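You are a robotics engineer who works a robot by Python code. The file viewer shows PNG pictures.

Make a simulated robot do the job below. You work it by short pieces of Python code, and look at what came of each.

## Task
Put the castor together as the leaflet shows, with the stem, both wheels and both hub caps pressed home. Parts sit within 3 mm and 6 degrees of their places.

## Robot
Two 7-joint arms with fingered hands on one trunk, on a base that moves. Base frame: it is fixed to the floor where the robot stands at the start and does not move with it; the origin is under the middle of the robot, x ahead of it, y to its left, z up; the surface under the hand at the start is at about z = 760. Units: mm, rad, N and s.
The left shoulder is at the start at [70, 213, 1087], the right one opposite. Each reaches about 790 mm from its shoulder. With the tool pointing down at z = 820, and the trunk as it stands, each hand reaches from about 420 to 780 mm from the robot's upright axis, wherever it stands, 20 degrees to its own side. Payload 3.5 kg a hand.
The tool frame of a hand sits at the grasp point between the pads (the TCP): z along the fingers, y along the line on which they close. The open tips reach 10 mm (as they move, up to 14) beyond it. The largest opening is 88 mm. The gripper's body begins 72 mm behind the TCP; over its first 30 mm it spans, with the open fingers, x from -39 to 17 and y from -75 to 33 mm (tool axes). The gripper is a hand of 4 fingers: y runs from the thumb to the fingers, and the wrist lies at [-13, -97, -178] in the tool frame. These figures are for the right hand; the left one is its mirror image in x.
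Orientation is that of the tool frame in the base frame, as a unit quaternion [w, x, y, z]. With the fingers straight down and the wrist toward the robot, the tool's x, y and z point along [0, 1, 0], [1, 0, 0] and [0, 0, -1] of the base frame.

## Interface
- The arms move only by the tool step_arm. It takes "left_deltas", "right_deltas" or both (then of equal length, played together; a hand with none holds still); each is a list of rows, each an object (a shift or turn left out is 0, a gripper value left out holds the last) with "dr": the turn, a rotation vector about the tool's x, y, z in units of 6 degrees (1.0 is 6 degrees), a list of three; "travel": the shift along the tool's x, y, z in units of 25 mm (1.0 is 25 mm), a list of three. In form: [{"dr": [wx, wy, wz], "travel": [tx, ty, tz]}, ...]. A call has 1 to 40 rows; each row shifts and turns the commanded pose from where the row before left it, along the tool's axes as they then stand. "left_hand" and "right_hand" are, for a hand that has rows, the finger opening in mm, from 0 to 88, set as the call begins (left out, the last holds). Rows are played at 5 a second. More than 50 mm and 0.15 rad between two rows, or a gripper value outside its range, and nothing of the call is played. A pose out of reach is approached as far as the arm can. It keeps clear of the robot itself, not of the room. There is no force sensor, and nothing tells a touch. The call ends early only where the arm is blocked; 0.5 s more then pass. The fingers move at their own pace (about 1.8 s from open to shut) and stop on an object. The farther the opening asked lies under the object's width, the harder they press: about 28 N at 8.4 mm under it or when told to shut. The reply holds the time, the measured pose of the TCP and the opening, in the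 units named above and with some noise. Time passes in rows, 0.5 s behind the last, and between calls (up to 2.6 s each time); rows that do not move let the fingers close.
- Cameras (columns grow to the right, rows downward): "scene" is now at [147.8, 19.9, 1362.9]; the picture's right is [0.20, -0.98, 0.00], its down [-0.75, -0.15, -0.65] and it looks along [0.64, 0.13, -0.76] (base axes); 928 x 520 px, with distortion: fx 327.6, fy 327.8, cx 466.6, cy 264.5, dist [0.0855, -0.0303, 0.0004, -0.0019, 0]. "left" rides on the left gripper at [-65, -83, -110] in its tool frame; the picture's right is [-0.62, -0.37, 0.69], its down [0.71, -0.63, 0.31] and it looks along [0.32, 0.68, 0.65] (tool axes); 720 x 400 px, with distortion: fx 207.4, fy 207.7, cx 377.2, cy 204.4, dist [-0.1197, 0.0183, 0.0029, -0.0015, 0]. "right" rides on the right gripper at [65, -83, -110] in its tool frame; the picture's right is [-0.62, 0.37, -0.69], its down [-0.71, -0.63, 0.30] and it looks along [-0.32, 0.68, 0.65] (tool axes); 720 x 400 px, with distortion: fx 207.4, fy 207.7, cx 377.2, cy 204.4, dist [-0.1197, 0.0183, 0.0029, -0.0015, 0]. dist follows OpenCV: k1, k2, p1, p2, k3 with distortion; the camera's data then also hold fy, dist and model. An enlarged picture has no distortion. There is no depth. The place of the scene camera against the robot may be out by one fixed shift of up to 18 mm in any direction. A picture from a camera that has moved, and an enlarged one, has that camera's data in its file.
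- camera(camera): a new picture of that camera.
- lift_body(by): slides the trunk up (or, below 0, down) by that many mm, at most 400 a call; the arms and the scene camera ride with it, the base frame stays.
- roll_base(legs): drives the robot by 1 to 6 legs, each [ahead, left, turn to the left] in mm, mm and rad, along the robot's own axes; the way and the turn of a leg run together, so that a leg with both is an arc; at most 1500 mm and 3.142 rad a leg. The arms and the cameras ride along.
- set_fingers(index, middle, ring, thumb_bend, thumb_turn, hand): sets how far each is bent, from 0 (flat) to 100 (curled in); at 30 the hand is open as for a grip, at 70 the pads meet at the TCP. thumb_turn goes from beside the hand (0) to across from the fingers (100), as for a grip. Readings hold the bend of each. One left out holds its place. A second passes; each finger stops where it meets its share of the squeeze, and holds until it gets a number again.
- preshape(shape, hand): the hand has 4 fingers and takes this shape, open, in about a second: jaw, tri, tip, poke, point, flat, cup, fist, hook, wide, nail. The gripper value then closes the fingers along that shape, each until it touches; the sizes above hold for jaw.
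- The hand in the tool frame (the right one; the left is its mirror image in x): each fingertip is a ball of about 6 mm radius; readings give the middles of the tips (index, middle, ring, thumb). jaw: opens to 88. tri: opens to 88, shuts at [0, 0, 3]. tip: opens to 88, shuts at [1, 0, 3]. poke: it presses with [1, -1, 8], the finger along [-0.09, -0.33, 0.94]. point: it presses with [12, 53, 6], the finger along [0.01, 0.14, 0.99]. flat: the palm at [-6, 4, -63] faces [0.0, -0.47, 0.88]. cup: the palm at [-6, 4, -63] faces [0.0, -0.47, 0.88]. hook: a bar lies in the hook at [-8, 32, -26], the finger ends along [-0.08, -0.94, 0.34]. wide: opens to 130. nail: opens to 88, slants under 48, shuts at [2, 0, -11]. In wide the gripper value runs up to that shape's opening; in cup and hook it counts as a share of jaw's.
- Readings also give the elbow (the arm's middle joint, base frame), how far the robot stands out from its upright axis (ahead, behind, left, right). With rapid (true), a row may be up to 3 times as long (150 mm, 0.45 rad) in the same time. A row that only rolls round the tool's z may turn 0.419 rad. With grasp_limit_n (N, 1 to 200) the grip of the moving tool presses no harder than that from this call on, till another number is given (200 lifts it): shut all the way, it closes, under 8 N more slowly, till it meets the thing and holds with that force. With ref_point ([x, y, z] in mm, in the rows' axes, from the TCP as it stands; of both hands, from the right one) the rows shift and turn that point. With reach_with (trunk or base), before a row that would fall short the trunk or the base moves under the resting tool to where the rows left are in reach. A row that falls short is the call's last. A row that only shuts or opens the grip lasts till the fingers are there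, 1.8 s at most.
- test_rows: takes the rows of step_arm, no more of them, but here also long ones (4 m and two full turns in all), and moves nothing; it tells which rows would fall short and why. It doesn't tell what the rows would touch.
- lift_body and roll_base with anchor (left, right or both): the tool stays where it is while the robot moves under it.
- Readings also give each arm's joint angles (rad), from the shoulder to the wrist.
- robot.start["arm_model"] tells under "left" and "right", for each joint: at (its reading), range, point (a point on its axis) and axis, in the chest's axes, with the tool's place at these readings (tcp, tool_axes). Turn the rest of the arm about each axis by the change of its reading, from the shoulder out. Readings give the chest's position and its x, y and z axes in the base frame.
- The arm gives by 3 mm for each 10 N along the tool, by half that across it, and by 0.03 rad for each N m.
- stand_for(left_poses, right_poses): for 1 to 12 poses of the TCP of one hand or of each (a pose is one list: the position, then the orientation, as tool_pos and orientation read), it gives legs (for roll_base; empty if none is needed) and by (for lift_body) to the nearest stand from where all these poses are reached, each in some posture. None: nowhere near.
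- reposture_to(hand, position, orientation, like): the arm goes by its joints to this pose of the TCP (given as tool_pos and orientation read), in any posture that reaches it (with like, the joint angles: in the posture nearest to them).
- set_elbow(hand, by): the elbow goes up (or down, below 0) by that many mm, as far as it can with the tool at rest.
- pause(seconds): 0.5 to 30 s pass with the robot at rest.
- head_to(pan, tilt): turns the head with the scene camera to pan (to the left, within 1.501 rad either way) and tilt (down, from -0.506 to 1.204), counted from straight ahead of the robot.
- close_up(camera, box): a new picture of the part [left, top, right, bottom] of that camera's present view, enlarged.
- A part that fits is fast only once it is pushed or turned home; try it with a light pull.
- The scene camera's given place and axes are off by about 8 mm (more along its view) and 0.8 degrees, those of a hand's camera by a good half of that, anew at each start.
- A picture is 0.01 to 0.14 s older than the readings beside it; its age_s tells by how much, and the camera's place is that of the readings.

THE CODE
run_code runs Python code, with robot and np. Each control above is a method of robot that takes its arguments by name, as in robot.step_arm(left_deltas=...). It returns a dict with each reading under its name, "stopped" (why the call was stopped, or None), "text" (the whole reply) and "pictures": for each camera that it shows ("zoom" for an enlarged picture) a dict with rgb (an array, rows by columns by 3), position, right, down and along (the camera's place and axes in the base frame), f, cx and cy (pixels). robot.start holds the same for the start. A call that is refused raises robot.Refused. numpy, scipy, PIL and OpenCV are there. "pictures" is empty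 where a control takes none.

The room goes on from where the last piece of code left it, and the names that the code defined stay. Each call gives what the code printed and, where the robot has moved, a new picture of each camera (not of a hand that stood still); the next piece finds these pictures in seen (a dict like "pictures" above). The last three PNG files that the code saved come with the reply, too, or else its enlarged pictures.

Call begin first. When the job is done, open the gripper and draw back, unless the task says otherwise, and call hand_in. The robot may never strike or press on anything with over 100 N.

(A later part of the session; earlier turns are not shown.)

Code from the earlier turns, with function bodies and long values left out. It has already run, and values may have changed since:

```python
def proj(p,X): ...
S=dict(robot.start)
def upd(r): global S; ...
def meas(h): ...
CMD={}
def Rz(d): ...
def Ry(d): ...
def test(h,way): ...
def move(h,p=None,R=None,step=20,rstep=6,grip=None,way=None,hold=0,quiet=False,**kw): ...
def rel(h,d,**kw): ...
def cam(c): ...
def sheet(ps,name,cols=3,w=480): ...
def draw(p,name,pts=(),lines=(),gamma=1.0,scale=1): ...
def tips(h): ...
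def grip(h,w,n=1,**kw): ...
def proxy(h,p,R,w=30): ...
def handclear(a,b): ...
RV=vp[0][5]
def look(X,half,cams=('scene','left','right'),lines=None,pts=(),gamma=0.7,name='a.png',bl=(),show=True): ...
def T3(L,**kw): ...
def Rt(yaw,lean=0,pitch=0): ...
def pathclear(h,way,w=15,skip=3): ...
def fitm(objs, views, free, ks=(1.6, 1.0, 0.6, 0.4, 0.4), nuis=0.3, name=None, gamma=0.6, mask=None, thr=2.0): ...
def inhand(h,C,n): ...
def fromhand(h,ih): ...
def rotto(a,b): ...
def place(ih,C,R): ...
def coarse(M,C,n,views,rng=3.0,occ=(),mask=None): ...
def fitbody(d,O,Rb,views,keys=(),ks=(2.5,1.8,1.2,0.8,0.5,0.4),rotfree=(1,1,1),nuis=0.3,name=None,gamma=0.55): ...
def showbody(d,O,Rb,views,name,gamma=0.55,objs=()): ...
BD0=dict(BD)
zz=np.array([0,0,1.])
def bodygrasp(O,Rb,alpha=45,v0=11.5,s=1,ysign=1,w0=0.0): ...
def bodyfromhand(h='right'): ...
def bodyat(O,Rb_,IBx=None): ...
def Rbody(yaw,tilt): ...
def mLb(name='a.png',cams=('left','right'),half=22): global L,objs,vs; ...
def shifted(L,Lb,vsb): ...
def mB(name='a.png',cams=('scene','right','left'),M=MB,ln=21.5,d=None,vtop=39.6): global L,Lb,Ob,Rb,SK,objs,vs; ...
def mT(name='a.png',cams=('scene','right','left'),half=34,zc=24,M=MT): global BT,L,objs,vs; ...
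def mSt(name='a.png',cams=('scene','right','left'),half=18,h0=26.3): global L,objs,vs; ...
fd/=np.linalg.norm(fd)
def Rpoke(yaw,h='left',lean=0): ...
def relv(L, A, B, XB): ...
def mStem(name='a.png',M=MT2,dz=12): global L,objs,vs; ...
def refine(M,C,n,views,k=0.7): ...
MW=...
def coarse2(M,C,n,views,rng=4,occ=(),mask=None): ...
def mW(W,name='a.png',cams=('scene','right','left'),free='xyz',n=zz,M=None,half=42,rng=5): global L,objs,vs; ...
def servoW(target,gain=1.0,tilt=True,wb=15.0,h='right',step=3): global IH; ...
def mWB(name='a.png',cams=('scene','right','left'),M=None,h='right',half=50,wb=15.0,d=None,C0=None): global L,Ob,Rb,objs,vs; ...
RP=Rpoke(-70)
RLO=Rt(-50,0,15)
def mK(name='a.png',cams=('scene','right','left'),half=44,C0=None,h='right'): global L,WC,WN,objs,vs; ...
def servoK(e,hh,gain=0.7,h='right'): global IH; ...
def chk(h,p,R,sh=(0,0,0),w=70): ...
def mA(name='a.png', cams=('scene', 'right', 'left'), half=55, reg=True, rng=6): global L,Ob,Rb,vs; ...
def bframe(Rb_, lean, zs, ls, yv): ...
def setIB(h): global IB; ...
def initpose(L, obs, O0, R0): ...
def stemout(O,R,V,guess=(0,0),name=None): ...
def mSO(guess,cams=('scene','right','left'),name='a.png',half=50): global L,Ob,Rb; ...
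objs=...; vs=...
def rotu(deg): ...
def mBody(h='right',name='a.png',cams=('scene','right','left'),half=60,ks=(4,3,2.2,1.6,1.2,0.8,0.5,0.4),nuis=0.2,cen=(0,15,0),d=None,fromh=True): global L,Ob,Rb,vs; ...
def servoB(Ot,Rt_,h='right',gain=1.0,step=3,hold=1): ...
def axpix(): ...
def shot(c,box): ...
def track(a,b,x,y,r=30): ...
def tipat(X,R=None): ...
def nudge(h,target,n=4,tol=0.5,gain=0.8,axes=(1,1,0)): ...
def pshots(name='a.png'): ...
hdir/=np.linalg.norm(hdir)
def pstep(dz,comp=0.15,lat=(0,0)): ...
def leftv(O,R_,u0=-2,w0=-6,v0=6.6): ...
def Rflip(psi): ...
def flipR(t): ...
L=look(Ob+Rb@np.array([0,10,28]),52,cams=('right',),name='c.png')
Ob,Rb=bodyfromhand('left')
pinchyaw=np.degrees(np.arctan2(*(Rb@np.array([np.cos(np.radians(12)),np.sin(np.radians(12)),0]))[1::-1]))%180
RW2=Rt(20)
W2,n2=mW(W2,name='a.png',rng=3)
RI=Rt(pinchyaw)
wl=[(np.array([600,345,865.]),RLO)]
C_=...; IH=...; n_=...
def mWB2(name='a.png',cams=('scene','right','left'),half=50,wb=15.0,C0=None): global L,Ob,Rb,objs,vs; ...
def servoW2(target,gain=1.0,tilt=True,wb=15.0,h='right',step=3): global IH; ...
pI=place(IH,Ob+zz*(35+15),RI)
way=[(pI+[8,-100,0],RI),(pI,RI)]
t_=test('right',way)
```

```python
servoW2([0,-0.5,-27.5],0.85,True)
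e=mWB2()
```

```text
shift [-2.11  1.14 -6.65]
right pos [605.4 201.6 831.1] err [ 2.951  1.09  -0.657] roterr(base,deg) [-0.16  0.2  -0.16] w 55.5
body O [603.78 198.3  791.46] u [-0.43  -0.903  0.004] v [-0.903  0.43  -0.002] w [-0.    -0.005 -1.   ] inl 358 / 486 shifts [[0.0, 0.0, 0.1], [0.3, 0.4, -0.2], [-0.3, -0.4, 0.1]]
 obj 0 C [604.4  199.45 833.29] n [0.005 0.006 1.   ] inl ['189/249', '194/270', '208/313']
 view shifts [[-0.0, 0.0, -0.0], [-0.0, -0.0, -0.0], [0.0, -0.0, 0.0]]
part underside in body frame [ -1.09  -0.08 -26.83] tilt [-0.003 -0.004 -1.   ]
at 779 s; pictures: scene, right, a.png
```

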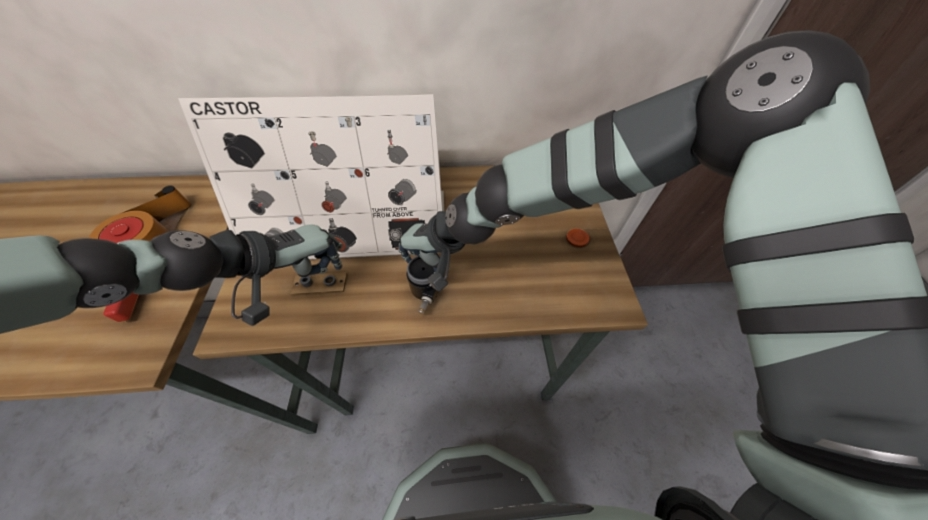

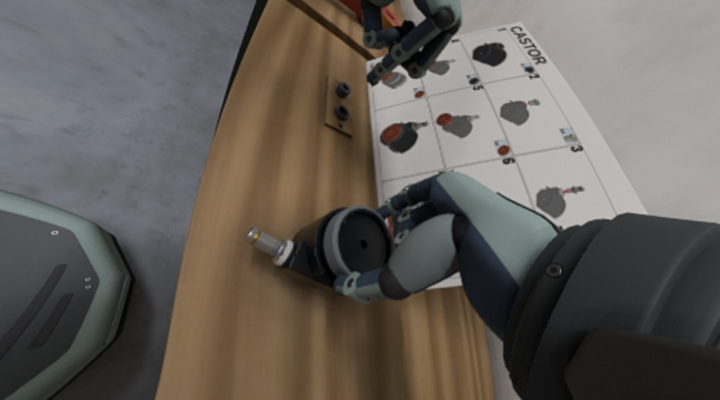

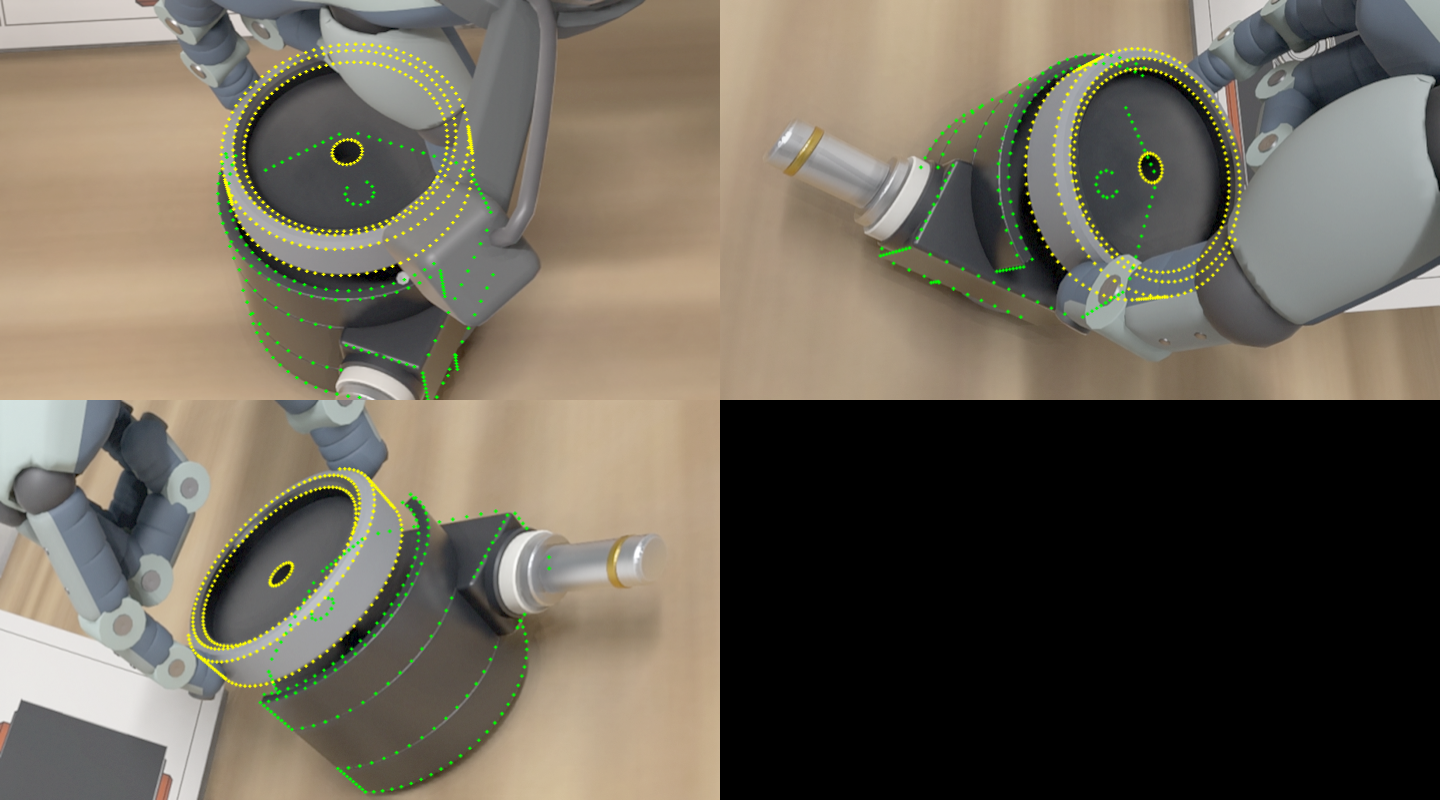

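```python
servoW2([0,-0.2,-21.5],0.7,False,step=2)
e=mWB2()
```

```text
shift [-0.25 -0.75 -5.33]
right pos [604.2 199.6 824.7] err [ 2.003 -0.163 -1.726] roterr(base,deg) [-0.16  0.2  -0.16] w 55.5
body O [603.5  198.56 792.51] u [-0.431 -0.902  0.006] v [-0.902  0.431 -0.001] w [-0.002 -0.006 -1.   ] inl 380 / 484 shifts [[-0.3, 0.1, -0.0], [0.6, 0.2, -0.5], [-0.3, -0.3, 0.5]]
 obj 0 C [603.72 198.19 828.4 ] n [0.007 0.002 1.   ] inl ['179/253', '202/273', '189/316']
 view shifts [[-0.0, 0.0, -0.0], [-0.0, -0.0, -0.0], [0.0, -0.0, 0.0]]
part underside in body frame [  0.45  -0.3  -20.88] tilt [ 0.001 -0.006 -1.   ]
at 780 s; pictures: scene, right, a.png
```

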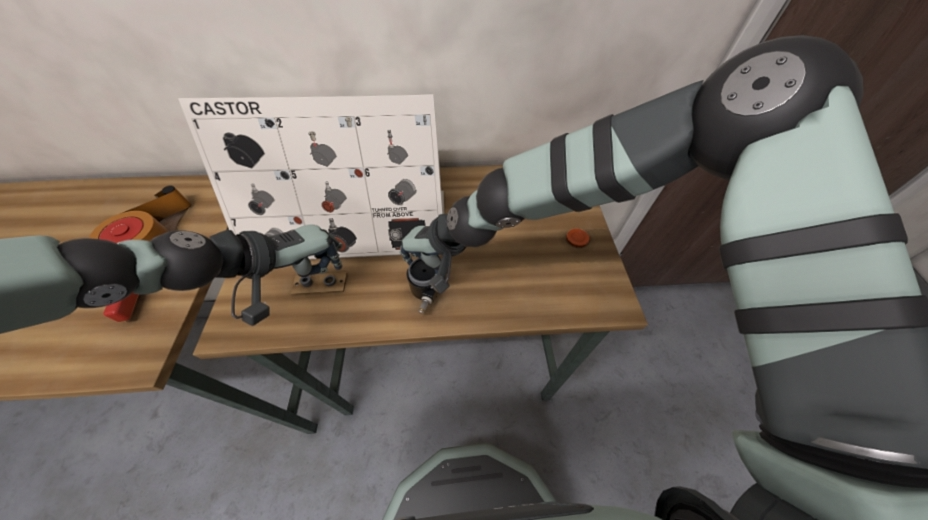

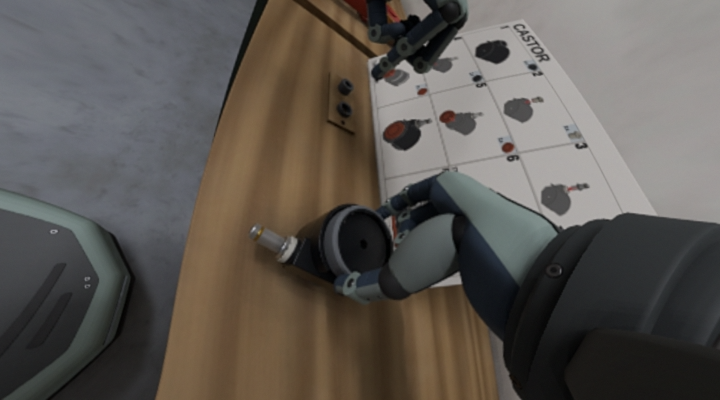

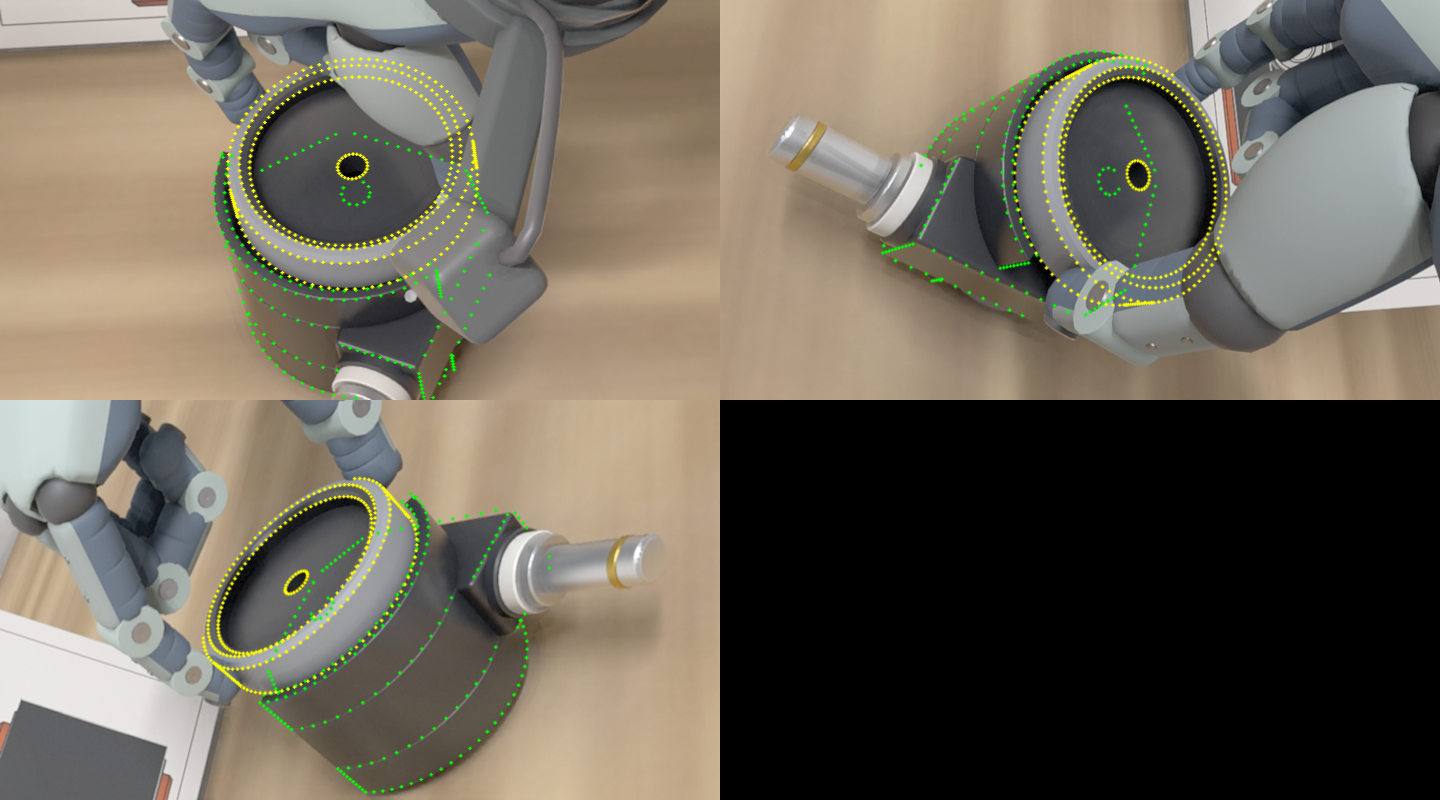

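```python
servoW2([0,0,-17.3],0.6,False,step=1.5)
e=mWB2()
```

```text
shift [-0.05  0.3  -3.59]
right pos [604.1 198.9 823.5] err [ 1.956 -1.162  0.66 ] roterr(base,deg) [-0.16  0.2  -0.16] w 55.5
body O [604.13 198.94 791.81] u [-0.432 -0.902  0.006] v [-0.902  0.432 -0.001] w [-0.001 -0.006 -1.   ] inl 345 / 481 shifts [[-0.1, -0.1, 0.1], [0.1, -0.0, 0.1], [-0.0, 0.1, -0.2]]
 obj 0 C [604.05 198.59 825.12] n [0.003 0.004 1.   ] inl ['184/247', '180/268', '191/323']
 view shifts [[-0.0, -0.0, -0.0], [-0.0, 0.0, -0.0], [0.0, -0.0, 0.0]]
part underside in body frame [  0.54  -0.09 -18.31] tilt [ 0.001 -0.002 -1.   ]
at 781 s; pictures: scene, a.png
```

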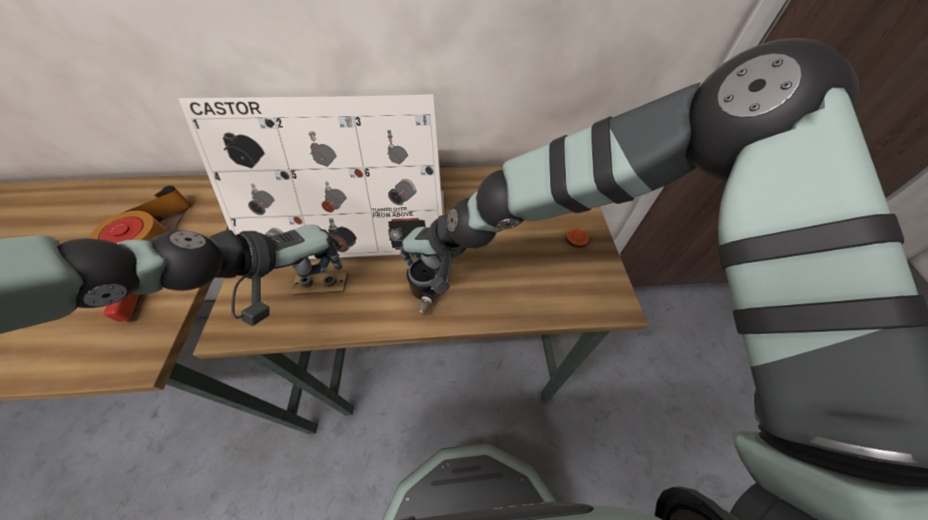

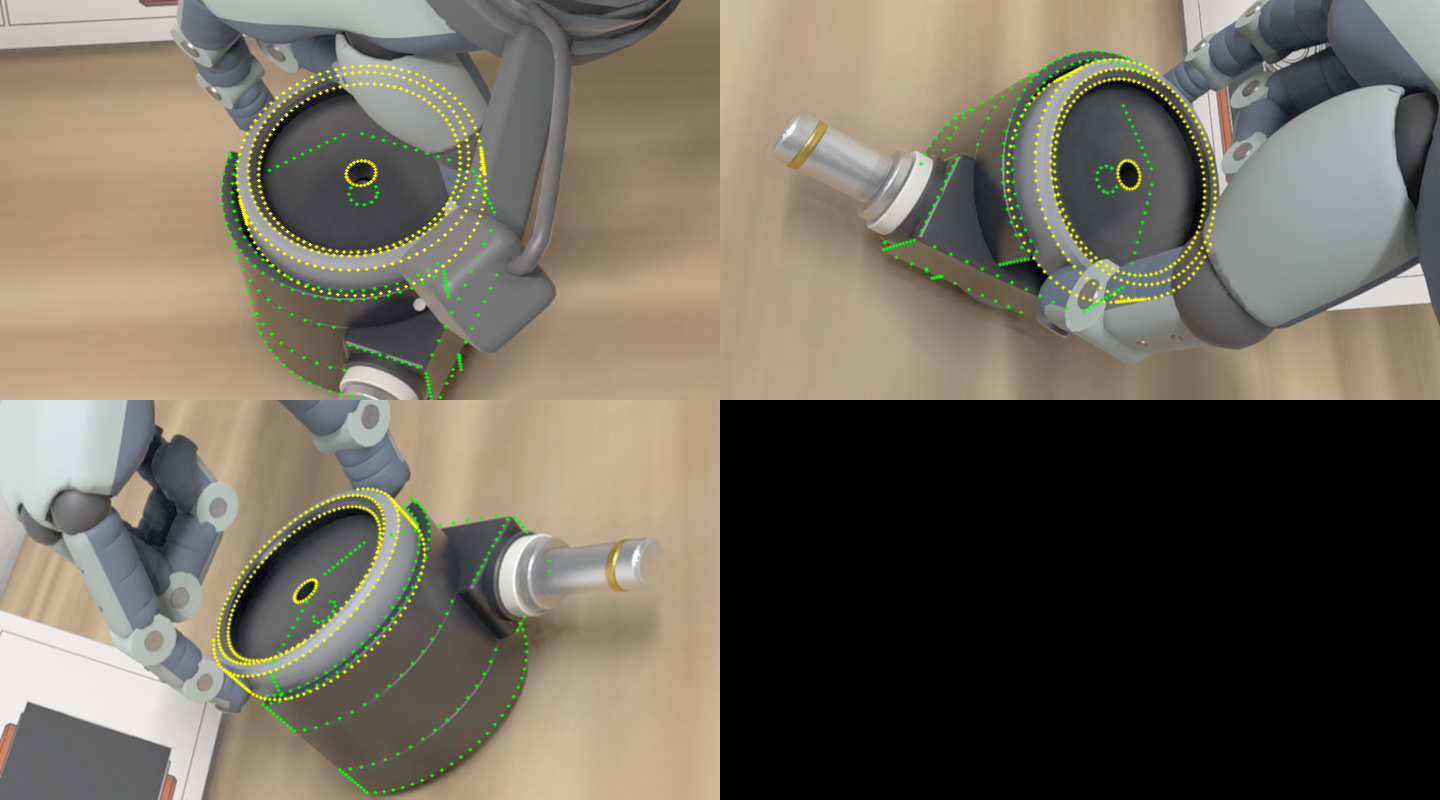

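```python
servoW2([0,0,-14.8],0.7,False,step=1.5)
e=mWB2(name='b.png')
if e[2]>-16.5:
    servoW2([0,0,-11.3],0.4,False,step=1.5)
    e=mWB2()
```

```text
shift [ 0.1   0.35 -3.51]
right pos [604.7 200.  818.5] err [ 2.455 -0.411 -0.831] roterr(base,deg) [-0.16  0.2  -0.16] w 55.5
body O [604.18 199.57 791.85] u [-0.43  -0.903  0.012] v [-0.903  0.43  -0.   ] w [-0.005 -0.011 -1.   ] inl 336 / 480 shifts [[-0.0, -0.1, 0.1], [0.2, -0.1, 0.1], [-0.1, 0.3, -0.2]]
 obj 0 C [604.74 200.17 821.65] n [0.004 0.001 1.   ] inl ['168/251', '177/273', '164/295']
 view shifts [[-0.0, 0.0, -0.0], [0.0, -0.0, 0.0], [0.0, -0.0, 0.0]]
part underside in body frame [ -0.57  -0.2  -14.8 ] tilt [ 0.01  -0.004 -1.   ]
shift [-0.19 -0.21 -3.5 ]
right pos [604.  200.1 815.7] err [ 1.942 -0.101 -0.132] roterr(base,deg) [-0.16  0.2  -0.16] w 55.5
body O [605.02 199.14 791.  ] u [-0.432 -0.902  0.002] v [-0.902  0.432 -0.003] w [ 0.002 -0.003 -1.   ] inl 381 / 487 shifts [[-0.0, -0.4, 0.0], [0.1, -0.4, 0.2], [-0.0, 0.8, -0.2]]
 obj 0 C [604.94 198.99 817.81] n [ 0.018 -0.008  1.   ] inl ['170/237', '188/260', '205/279']
 view shifts [[-0.0, 0.0, -0.0], [0.0, -0.0, 0.0], [-0.0, -0.0, -0.0]]
part underside in body frame [  0.2    0.28 -11.81] tilt [ 0.001 -0.023 -1.   ]
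at 783 s; pictures: scene, right, b.png, a.png
```

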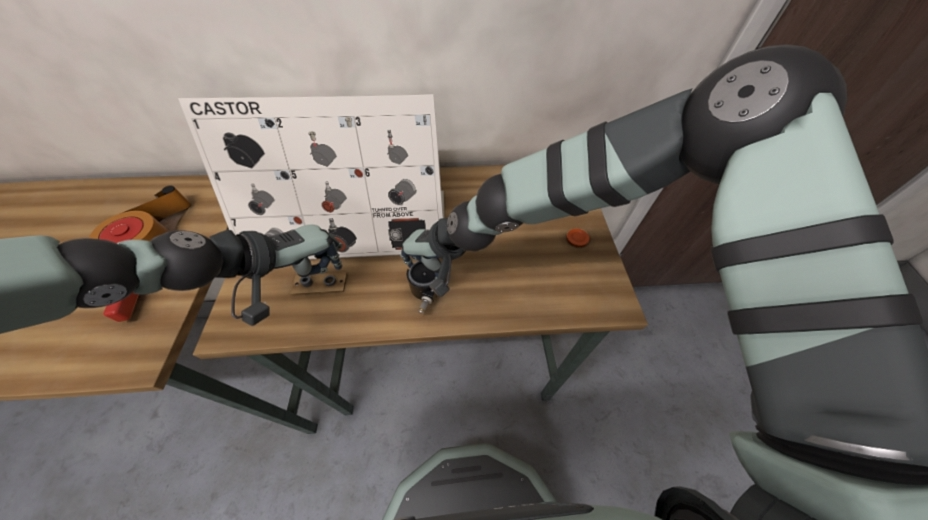

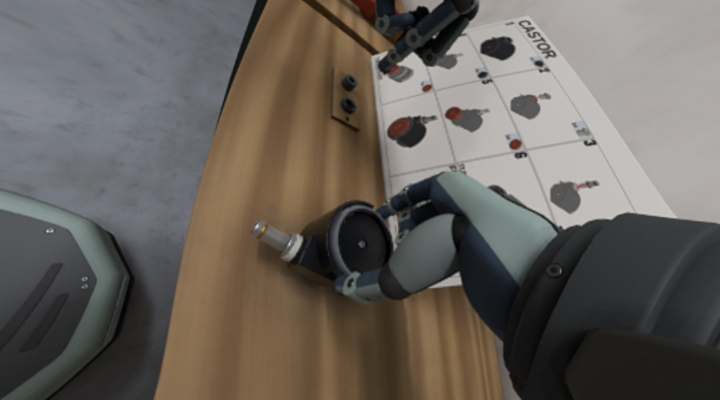

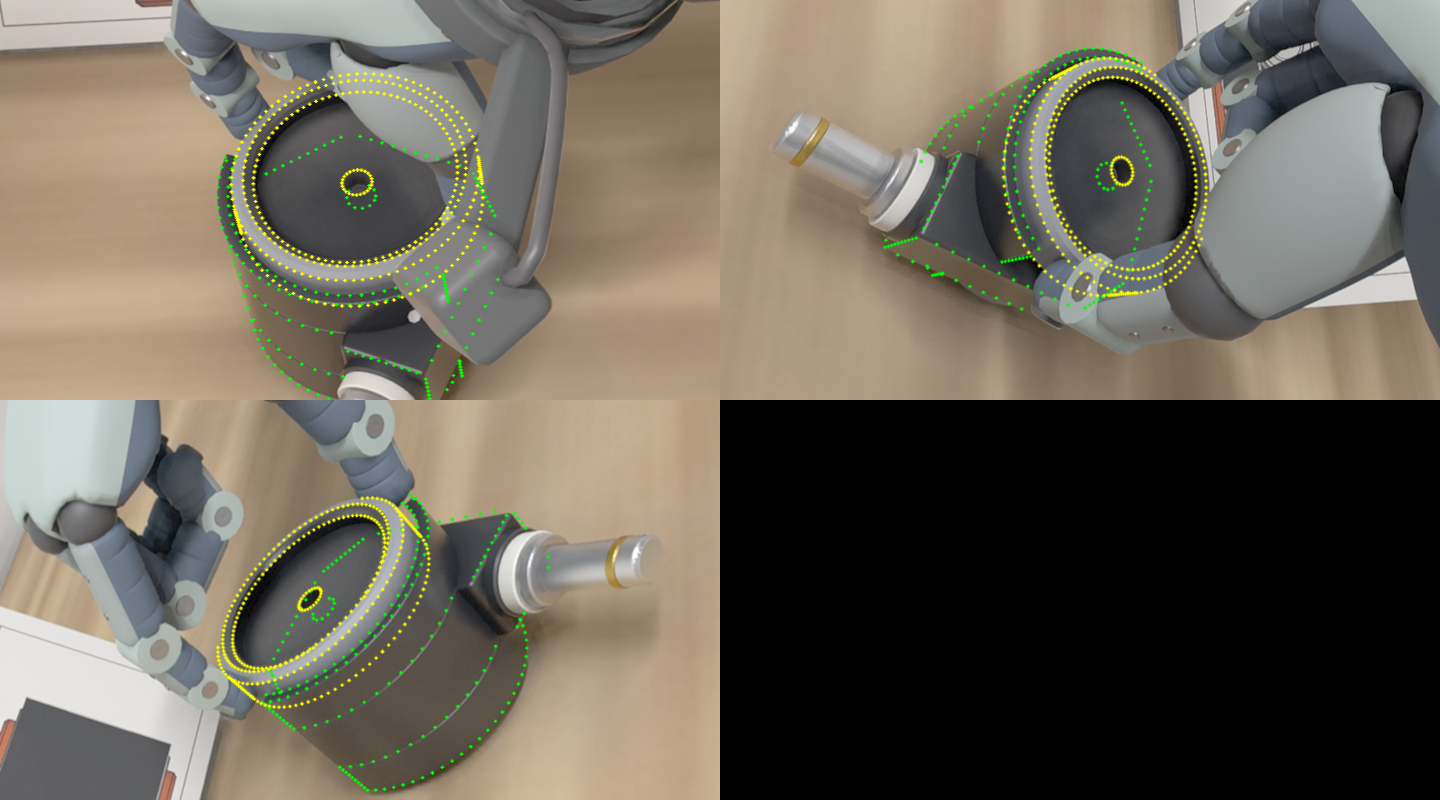

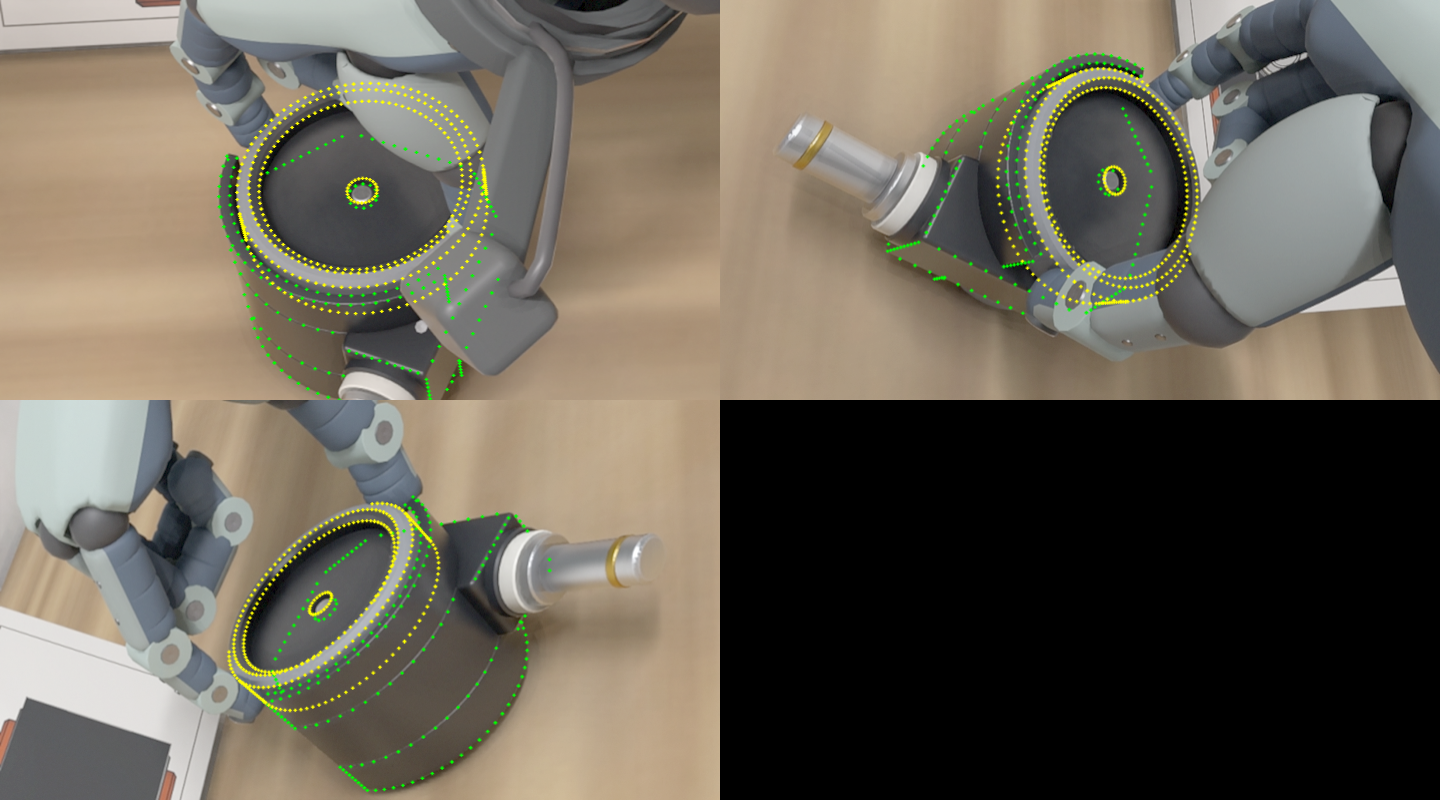

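```python
grip('right',64,2);grip('right',72,2)
rel('right',[0,0,45],step=6,quiet=True)
way=[(np.array([625,110,865.]),RI),(np.array([655,50,838.]),RV)]
print(pathclear('right',way,72,0));t_=test('right',way);print(t_[:50])
if t_.startswith('every'): move('right',way=way,hold=2)
e=mWB2(C0=(Ob-25.9*Rb[:,2],-Rb[:,2]),half=45)
```

```text
right w 64.2 [[0.6, 38.3, 2.7], [-8.1, -2.5, -39.1], [-20.7, -6.4, -47.0], [1.0, -38.5, 1.1]] [41.0, 94.0, 96.0, 40.0, 100.0]
right w 71.6 [[0.5, 41.3, 2.4], [-8.1, -2.5, -39.1], [-20.7, -6.4, -47.0], [0.1, -43.3, 2.3]] [37.0, 93.0, 95.0, 38.0, 100.0]
[[88.0, 57.0], [45.0, 41.0]]
every row is in reach
right fingertips at the last
right pos [655.6  50.2 835.3] err [ 0.6  0.2 -2.7] roterr(base,deg) [-0.34 -0.09 -0.24] w 71.6
body O [604.14 198.01 790.58] u [-0.442 -0.897  0.002] v [-0.897  0.442 -0.003] w [ 0.001 -0.003 -1.   ] inl 366 / 498 shifts [[0.1, -0.3, 0.2], [0.2, 0.5, -0.5], [-0.3, -0.2, 0.4]]
 obj 0 C [603.93 198.01 816.04] n [0.003 0.004 1.   ] inl ['281/348', '194/291', '223/293']
 view shifts [[0.0, -0.0, -0.0], [0.0, 0.0, 0.0], [-0.0, 0.0, -0.0]]
part underside in body frame [  0.19   0.18 -10.46] tilt [-0.003 -0.004 -1.   ]
at 791 s; pictures: scene, right, a.png
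```

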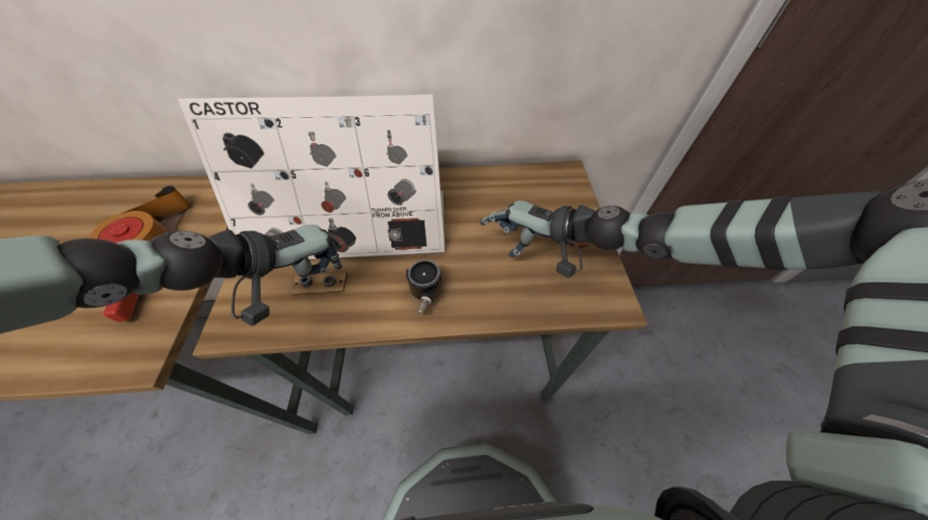

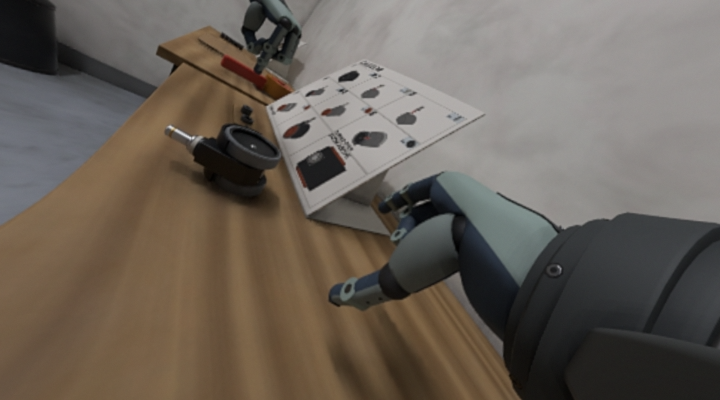

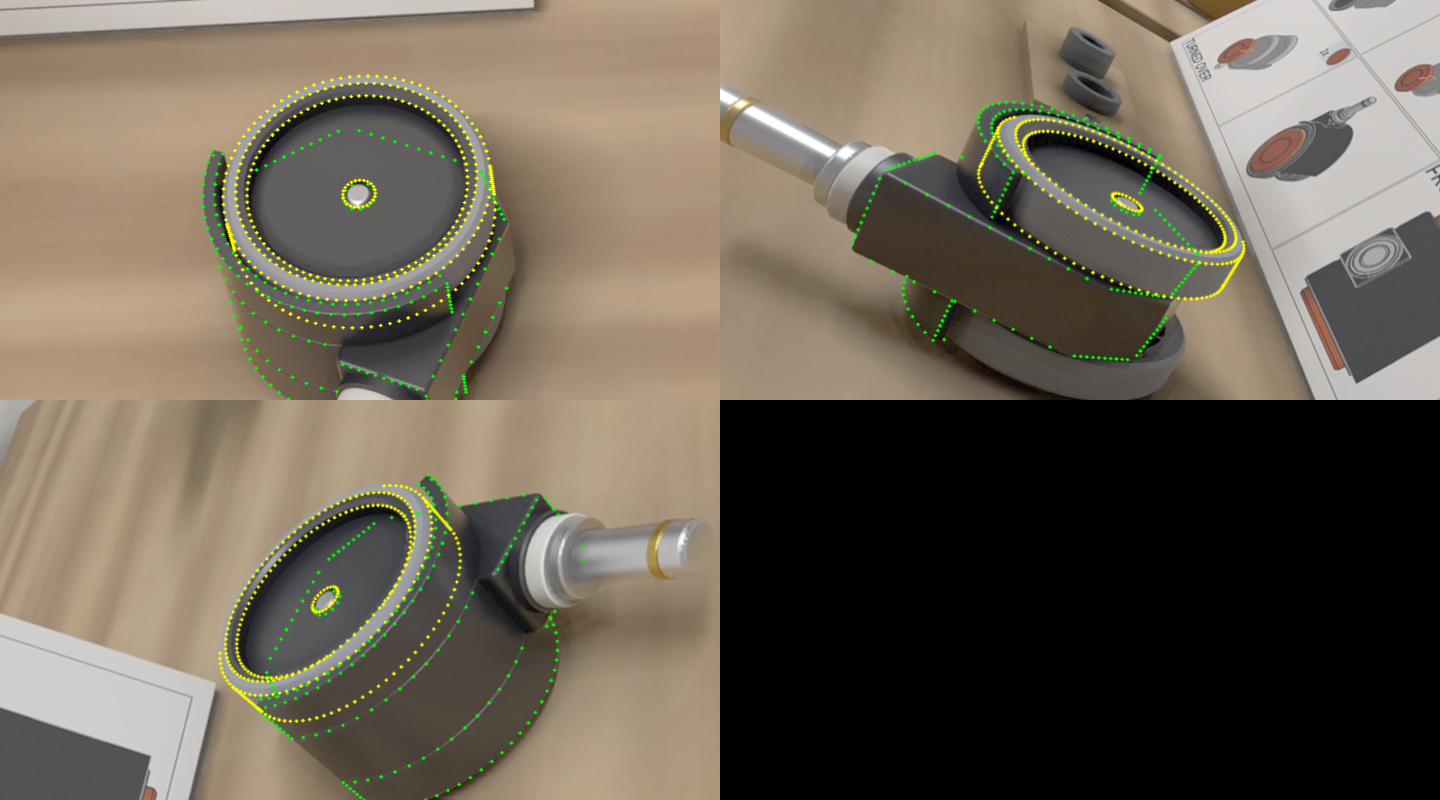

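```python
RP7=Rz(-70)@Ry(-7)@Rz(70)@RP
print((RP7@fd).round(3),hdir.round(2),(RP@fd).round(3))
WC,WN=objs[0][1].copy(),objs[0][2].copy()
PT=WC-5.2*zz-9*hdir
wl=[(tipat(PT+[0,40,50],RP7),RP7),(tipat(PT+[0,0,6+14],RP7),RP7)]
print(pathclear('left',wl,10,0),handclear(proxy('right',*meas('right'),72),proxy('left',*wl[1],0)));t_=test('left',wl);print(t_[:50])
if t_.startswith('every'):
    move('left',way=wl,hold=2,grasp_limit_n=200)
    L=look(PT+[0,8,12],42,bl=['left'],pts=[PT])
```

```text
[ 0.042 -0.115 -0.993] [ 0.36 -0.93  0.  ] [ 0. -0. -1.]
[[86.0, 101.0], [56.0, 84.0]] 129.89184846024102
every row is in reach
left fingertips at the last 
left pos [600.6 208.2 831.7] err [-0.31  -1.579 -0.836] roterr(base,deg) [-0.16  0.06  0.09] w 0.0
at 794 s; pictures: scene, left, a.png
```

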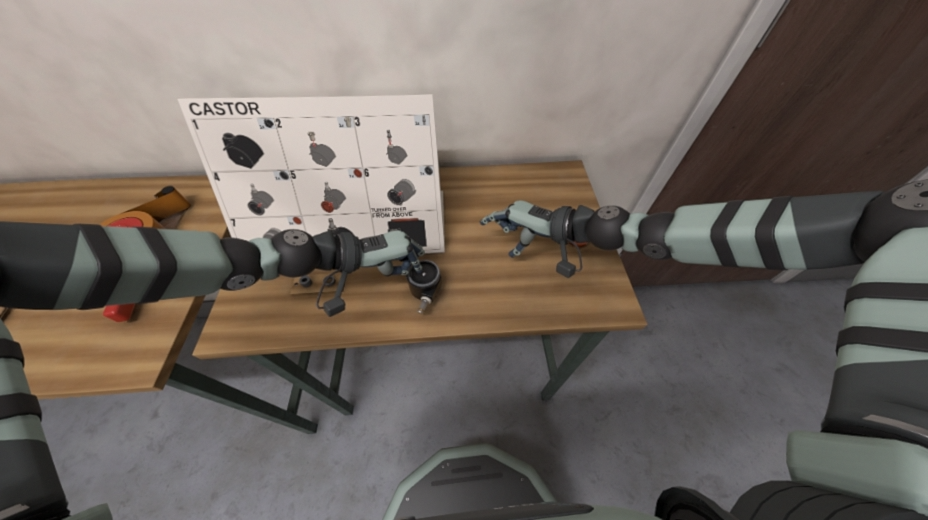

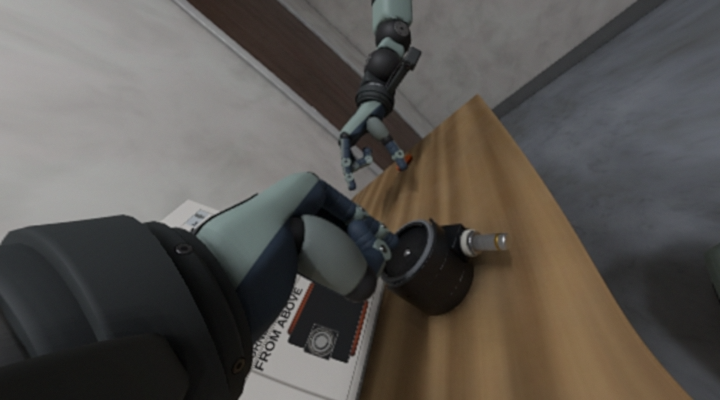

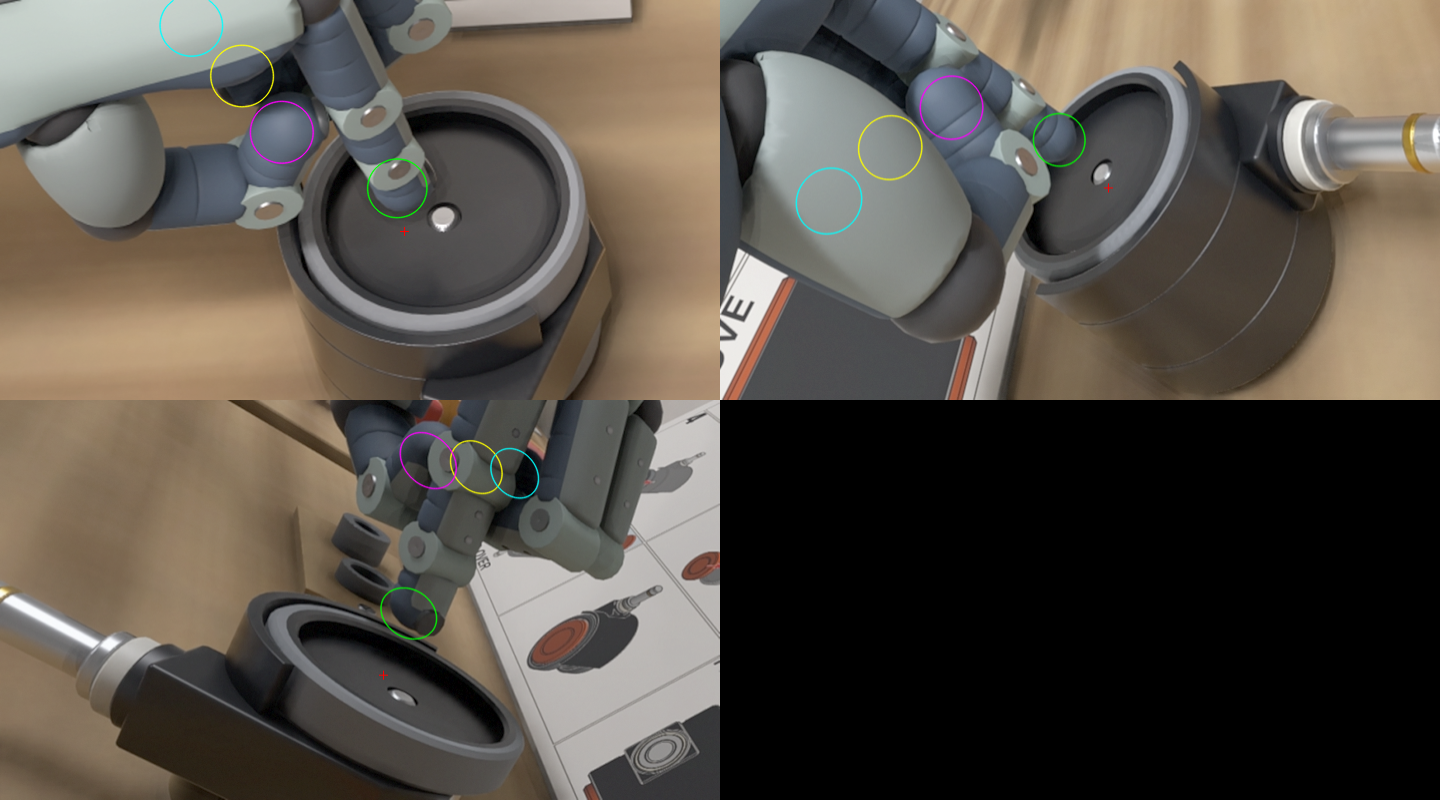

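```python
X=T3(L,scene=(268,210),left=(1025,160),right=(370,485))
print(X-WC,tips('left')[0]-WC)
print(relv(L,{'scene':(402,185),'left':(1057,135),'right':(412,610)},{'scene':(443,218),'left':(1101,175),'right':(400,696)},WC-5.5*zz))
```

```text
[586.053 229.521 846.796] [0.96 0.59 0.67]
[-17.875  31.509  30.756] [-4.752  7.495 13.431]
[-5.214  5.475 20.94 ]
at 794 s; pictures: none, as the robot has not moved
```

```python
rel('left',[1.0,2.5,-12],step=4,hold=2,grasp_limit_n=200)
E0=float(np.clip(meas('left')[0][2]-CMD['left'][0][2],-1,2));E0=0.0
u_,v_=proj(cam('scene'),WC+[0,5,0]);BOXS=[int(u_-39),int(v_-22),int(u_+39),int(v_+22)]
u_,v_=proj(cam('right'),WC+[0,0,-5]);BOXR=[int(u_-63),int(v_-35),int(u_+63),int(v_+35)]
PS=[pshots()]
pstep(3.5,0);pstep(2.5,0.1);PS.append(pshots())
pstep(2.5,0.1);PS.append(pshots())
sheet([draw(q,None,gamma=0.7) for s in PS for q in s],'a.png',2,720)
```

```text
left pos [602.5 212.2 819.8] err [ 0.59  -0.079 -0.736] roterr(base,deg) [-0.16  0.06  0.09] w 0.0
tcp [601.2 211.5 815.2] err [-0.7 -0.8 -1.8] F~ -7 tip [-2.0, 0.8, 3.1] 71.0 rot [-0.2  0.  -0. ] | R [655.5  49.8 835.3]
tcp [601.3 212.3 815. ] err [-0.5 -0.2  0.5] F~ 2 tip [-2.0, 0.8, 3.1] 71.0 rot [-0.3  0.  -0. ] | R [655.5  49.8 835.3]
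tcp [601.7 212.3 814.9] err [-0.  -0.4  2.9] F~ 10 tip [-2.1, 1.4, 3.5] 71.0 rot [-0.4 -0.1  0. ] | R [655.1  49.9 835.5]
at 798 s; pictures: scene, left, a.png
```

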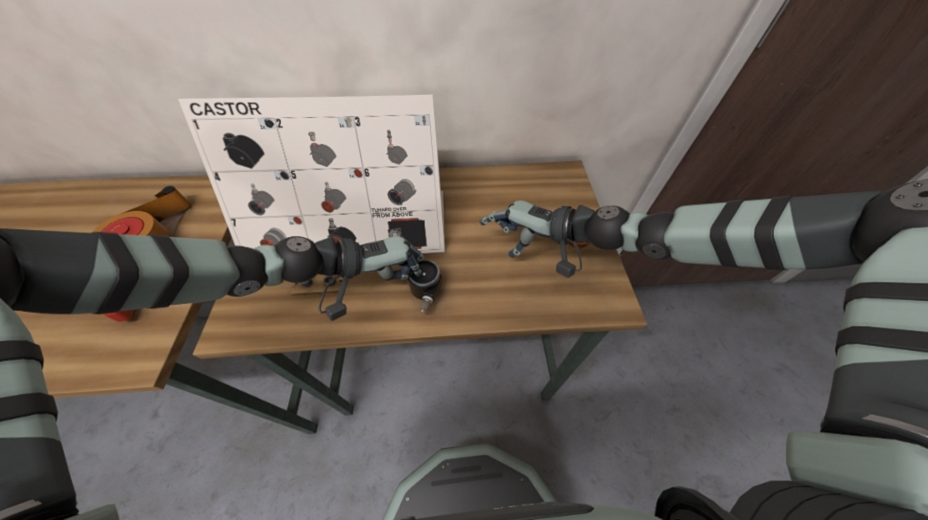

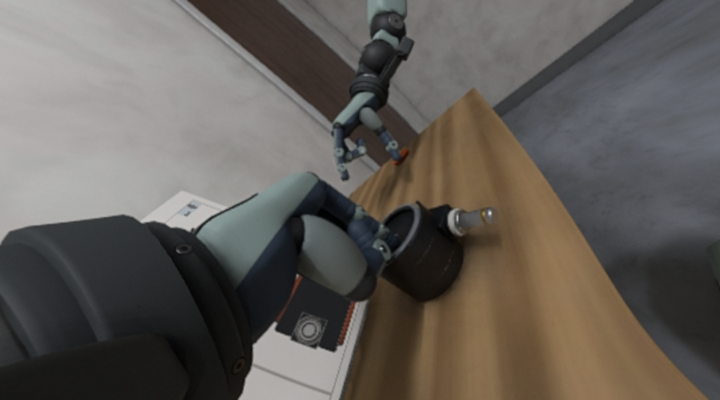

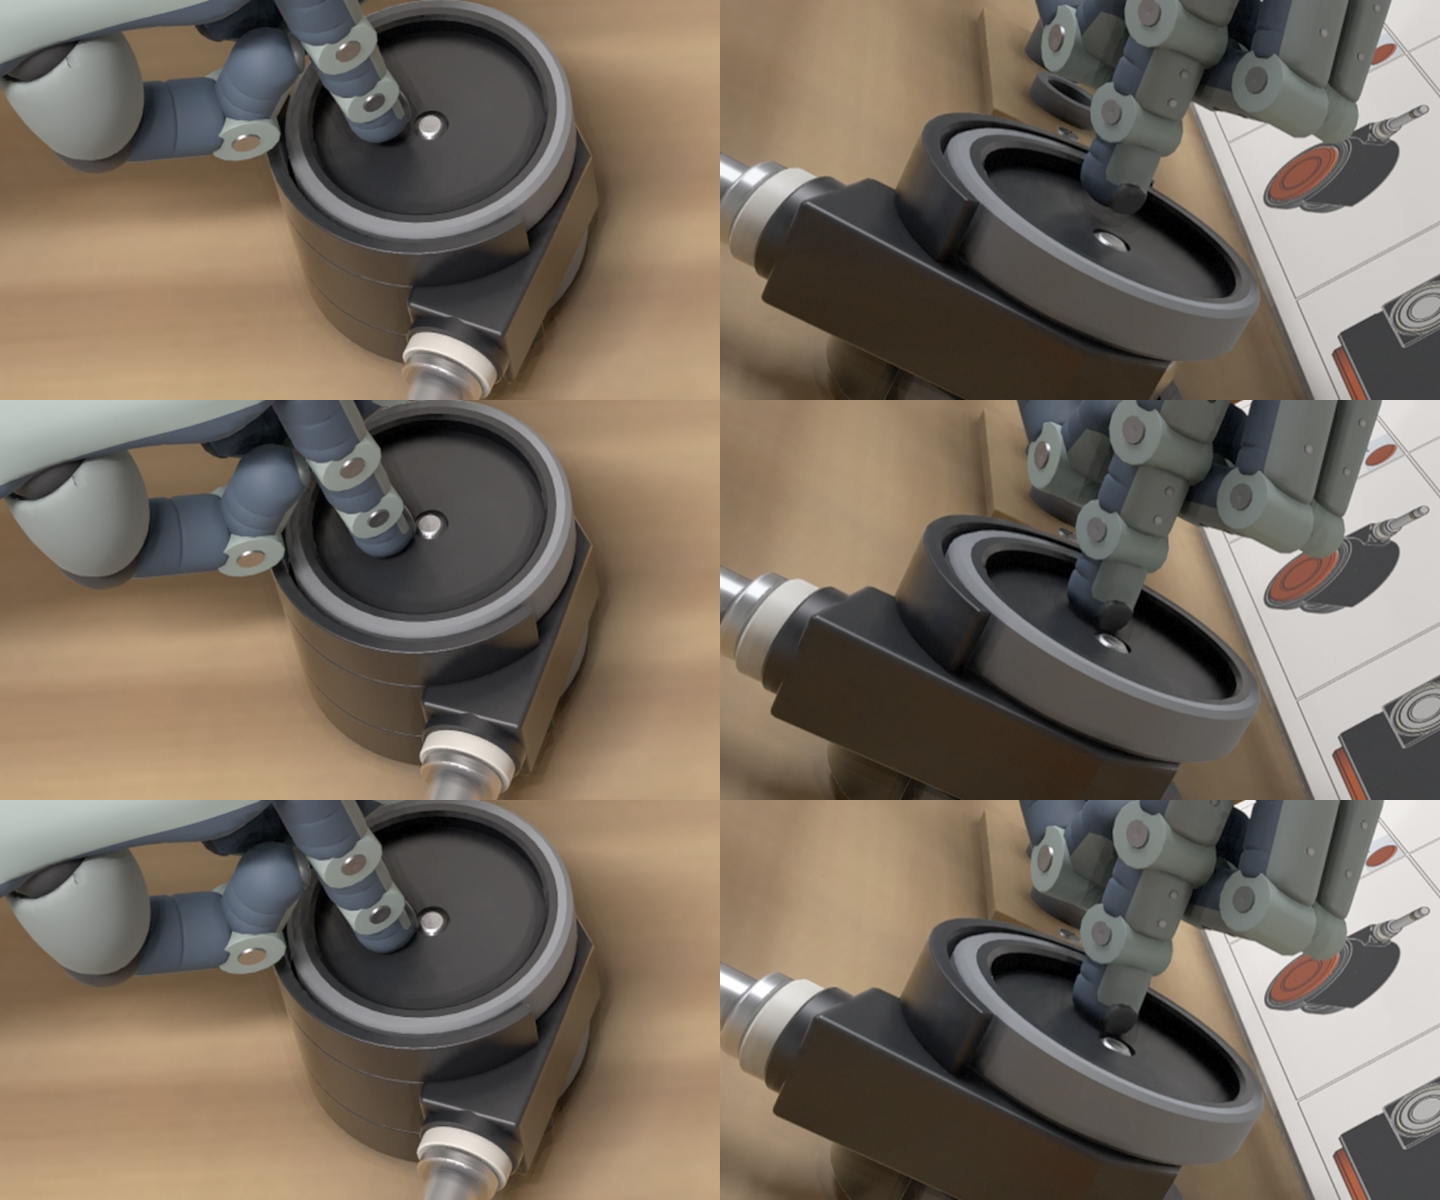

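```python
E0=-1.0
PS=[]
pstep(2.5,0.1);PS.append(pshots())
pstep(2.5,0.1);PS.append(pshots())
sheet([draw(q,None,gamma=0.7) for s in PS for q in s],'a.png',2,720)
```

```text
tcp [601.6 212.5 814.7] err [-0.  -0.5  5.2] F~ 22 tip [-2.8, 2.3, 3.0] 70.0 rot [-0.7 -0.5  0.1] | R [655.5  48.8 835.9]
tcp [602.6 212.7 814.3] err [ 1.  -0.5  7.3] F~ 30 tip [-2.8, 2.3, 3.0] 71.0 rot [-0.7 -0.6 -0.1] | R [655.5  48.4 835.8]
at 800 s; pictures: scene, a.png
```

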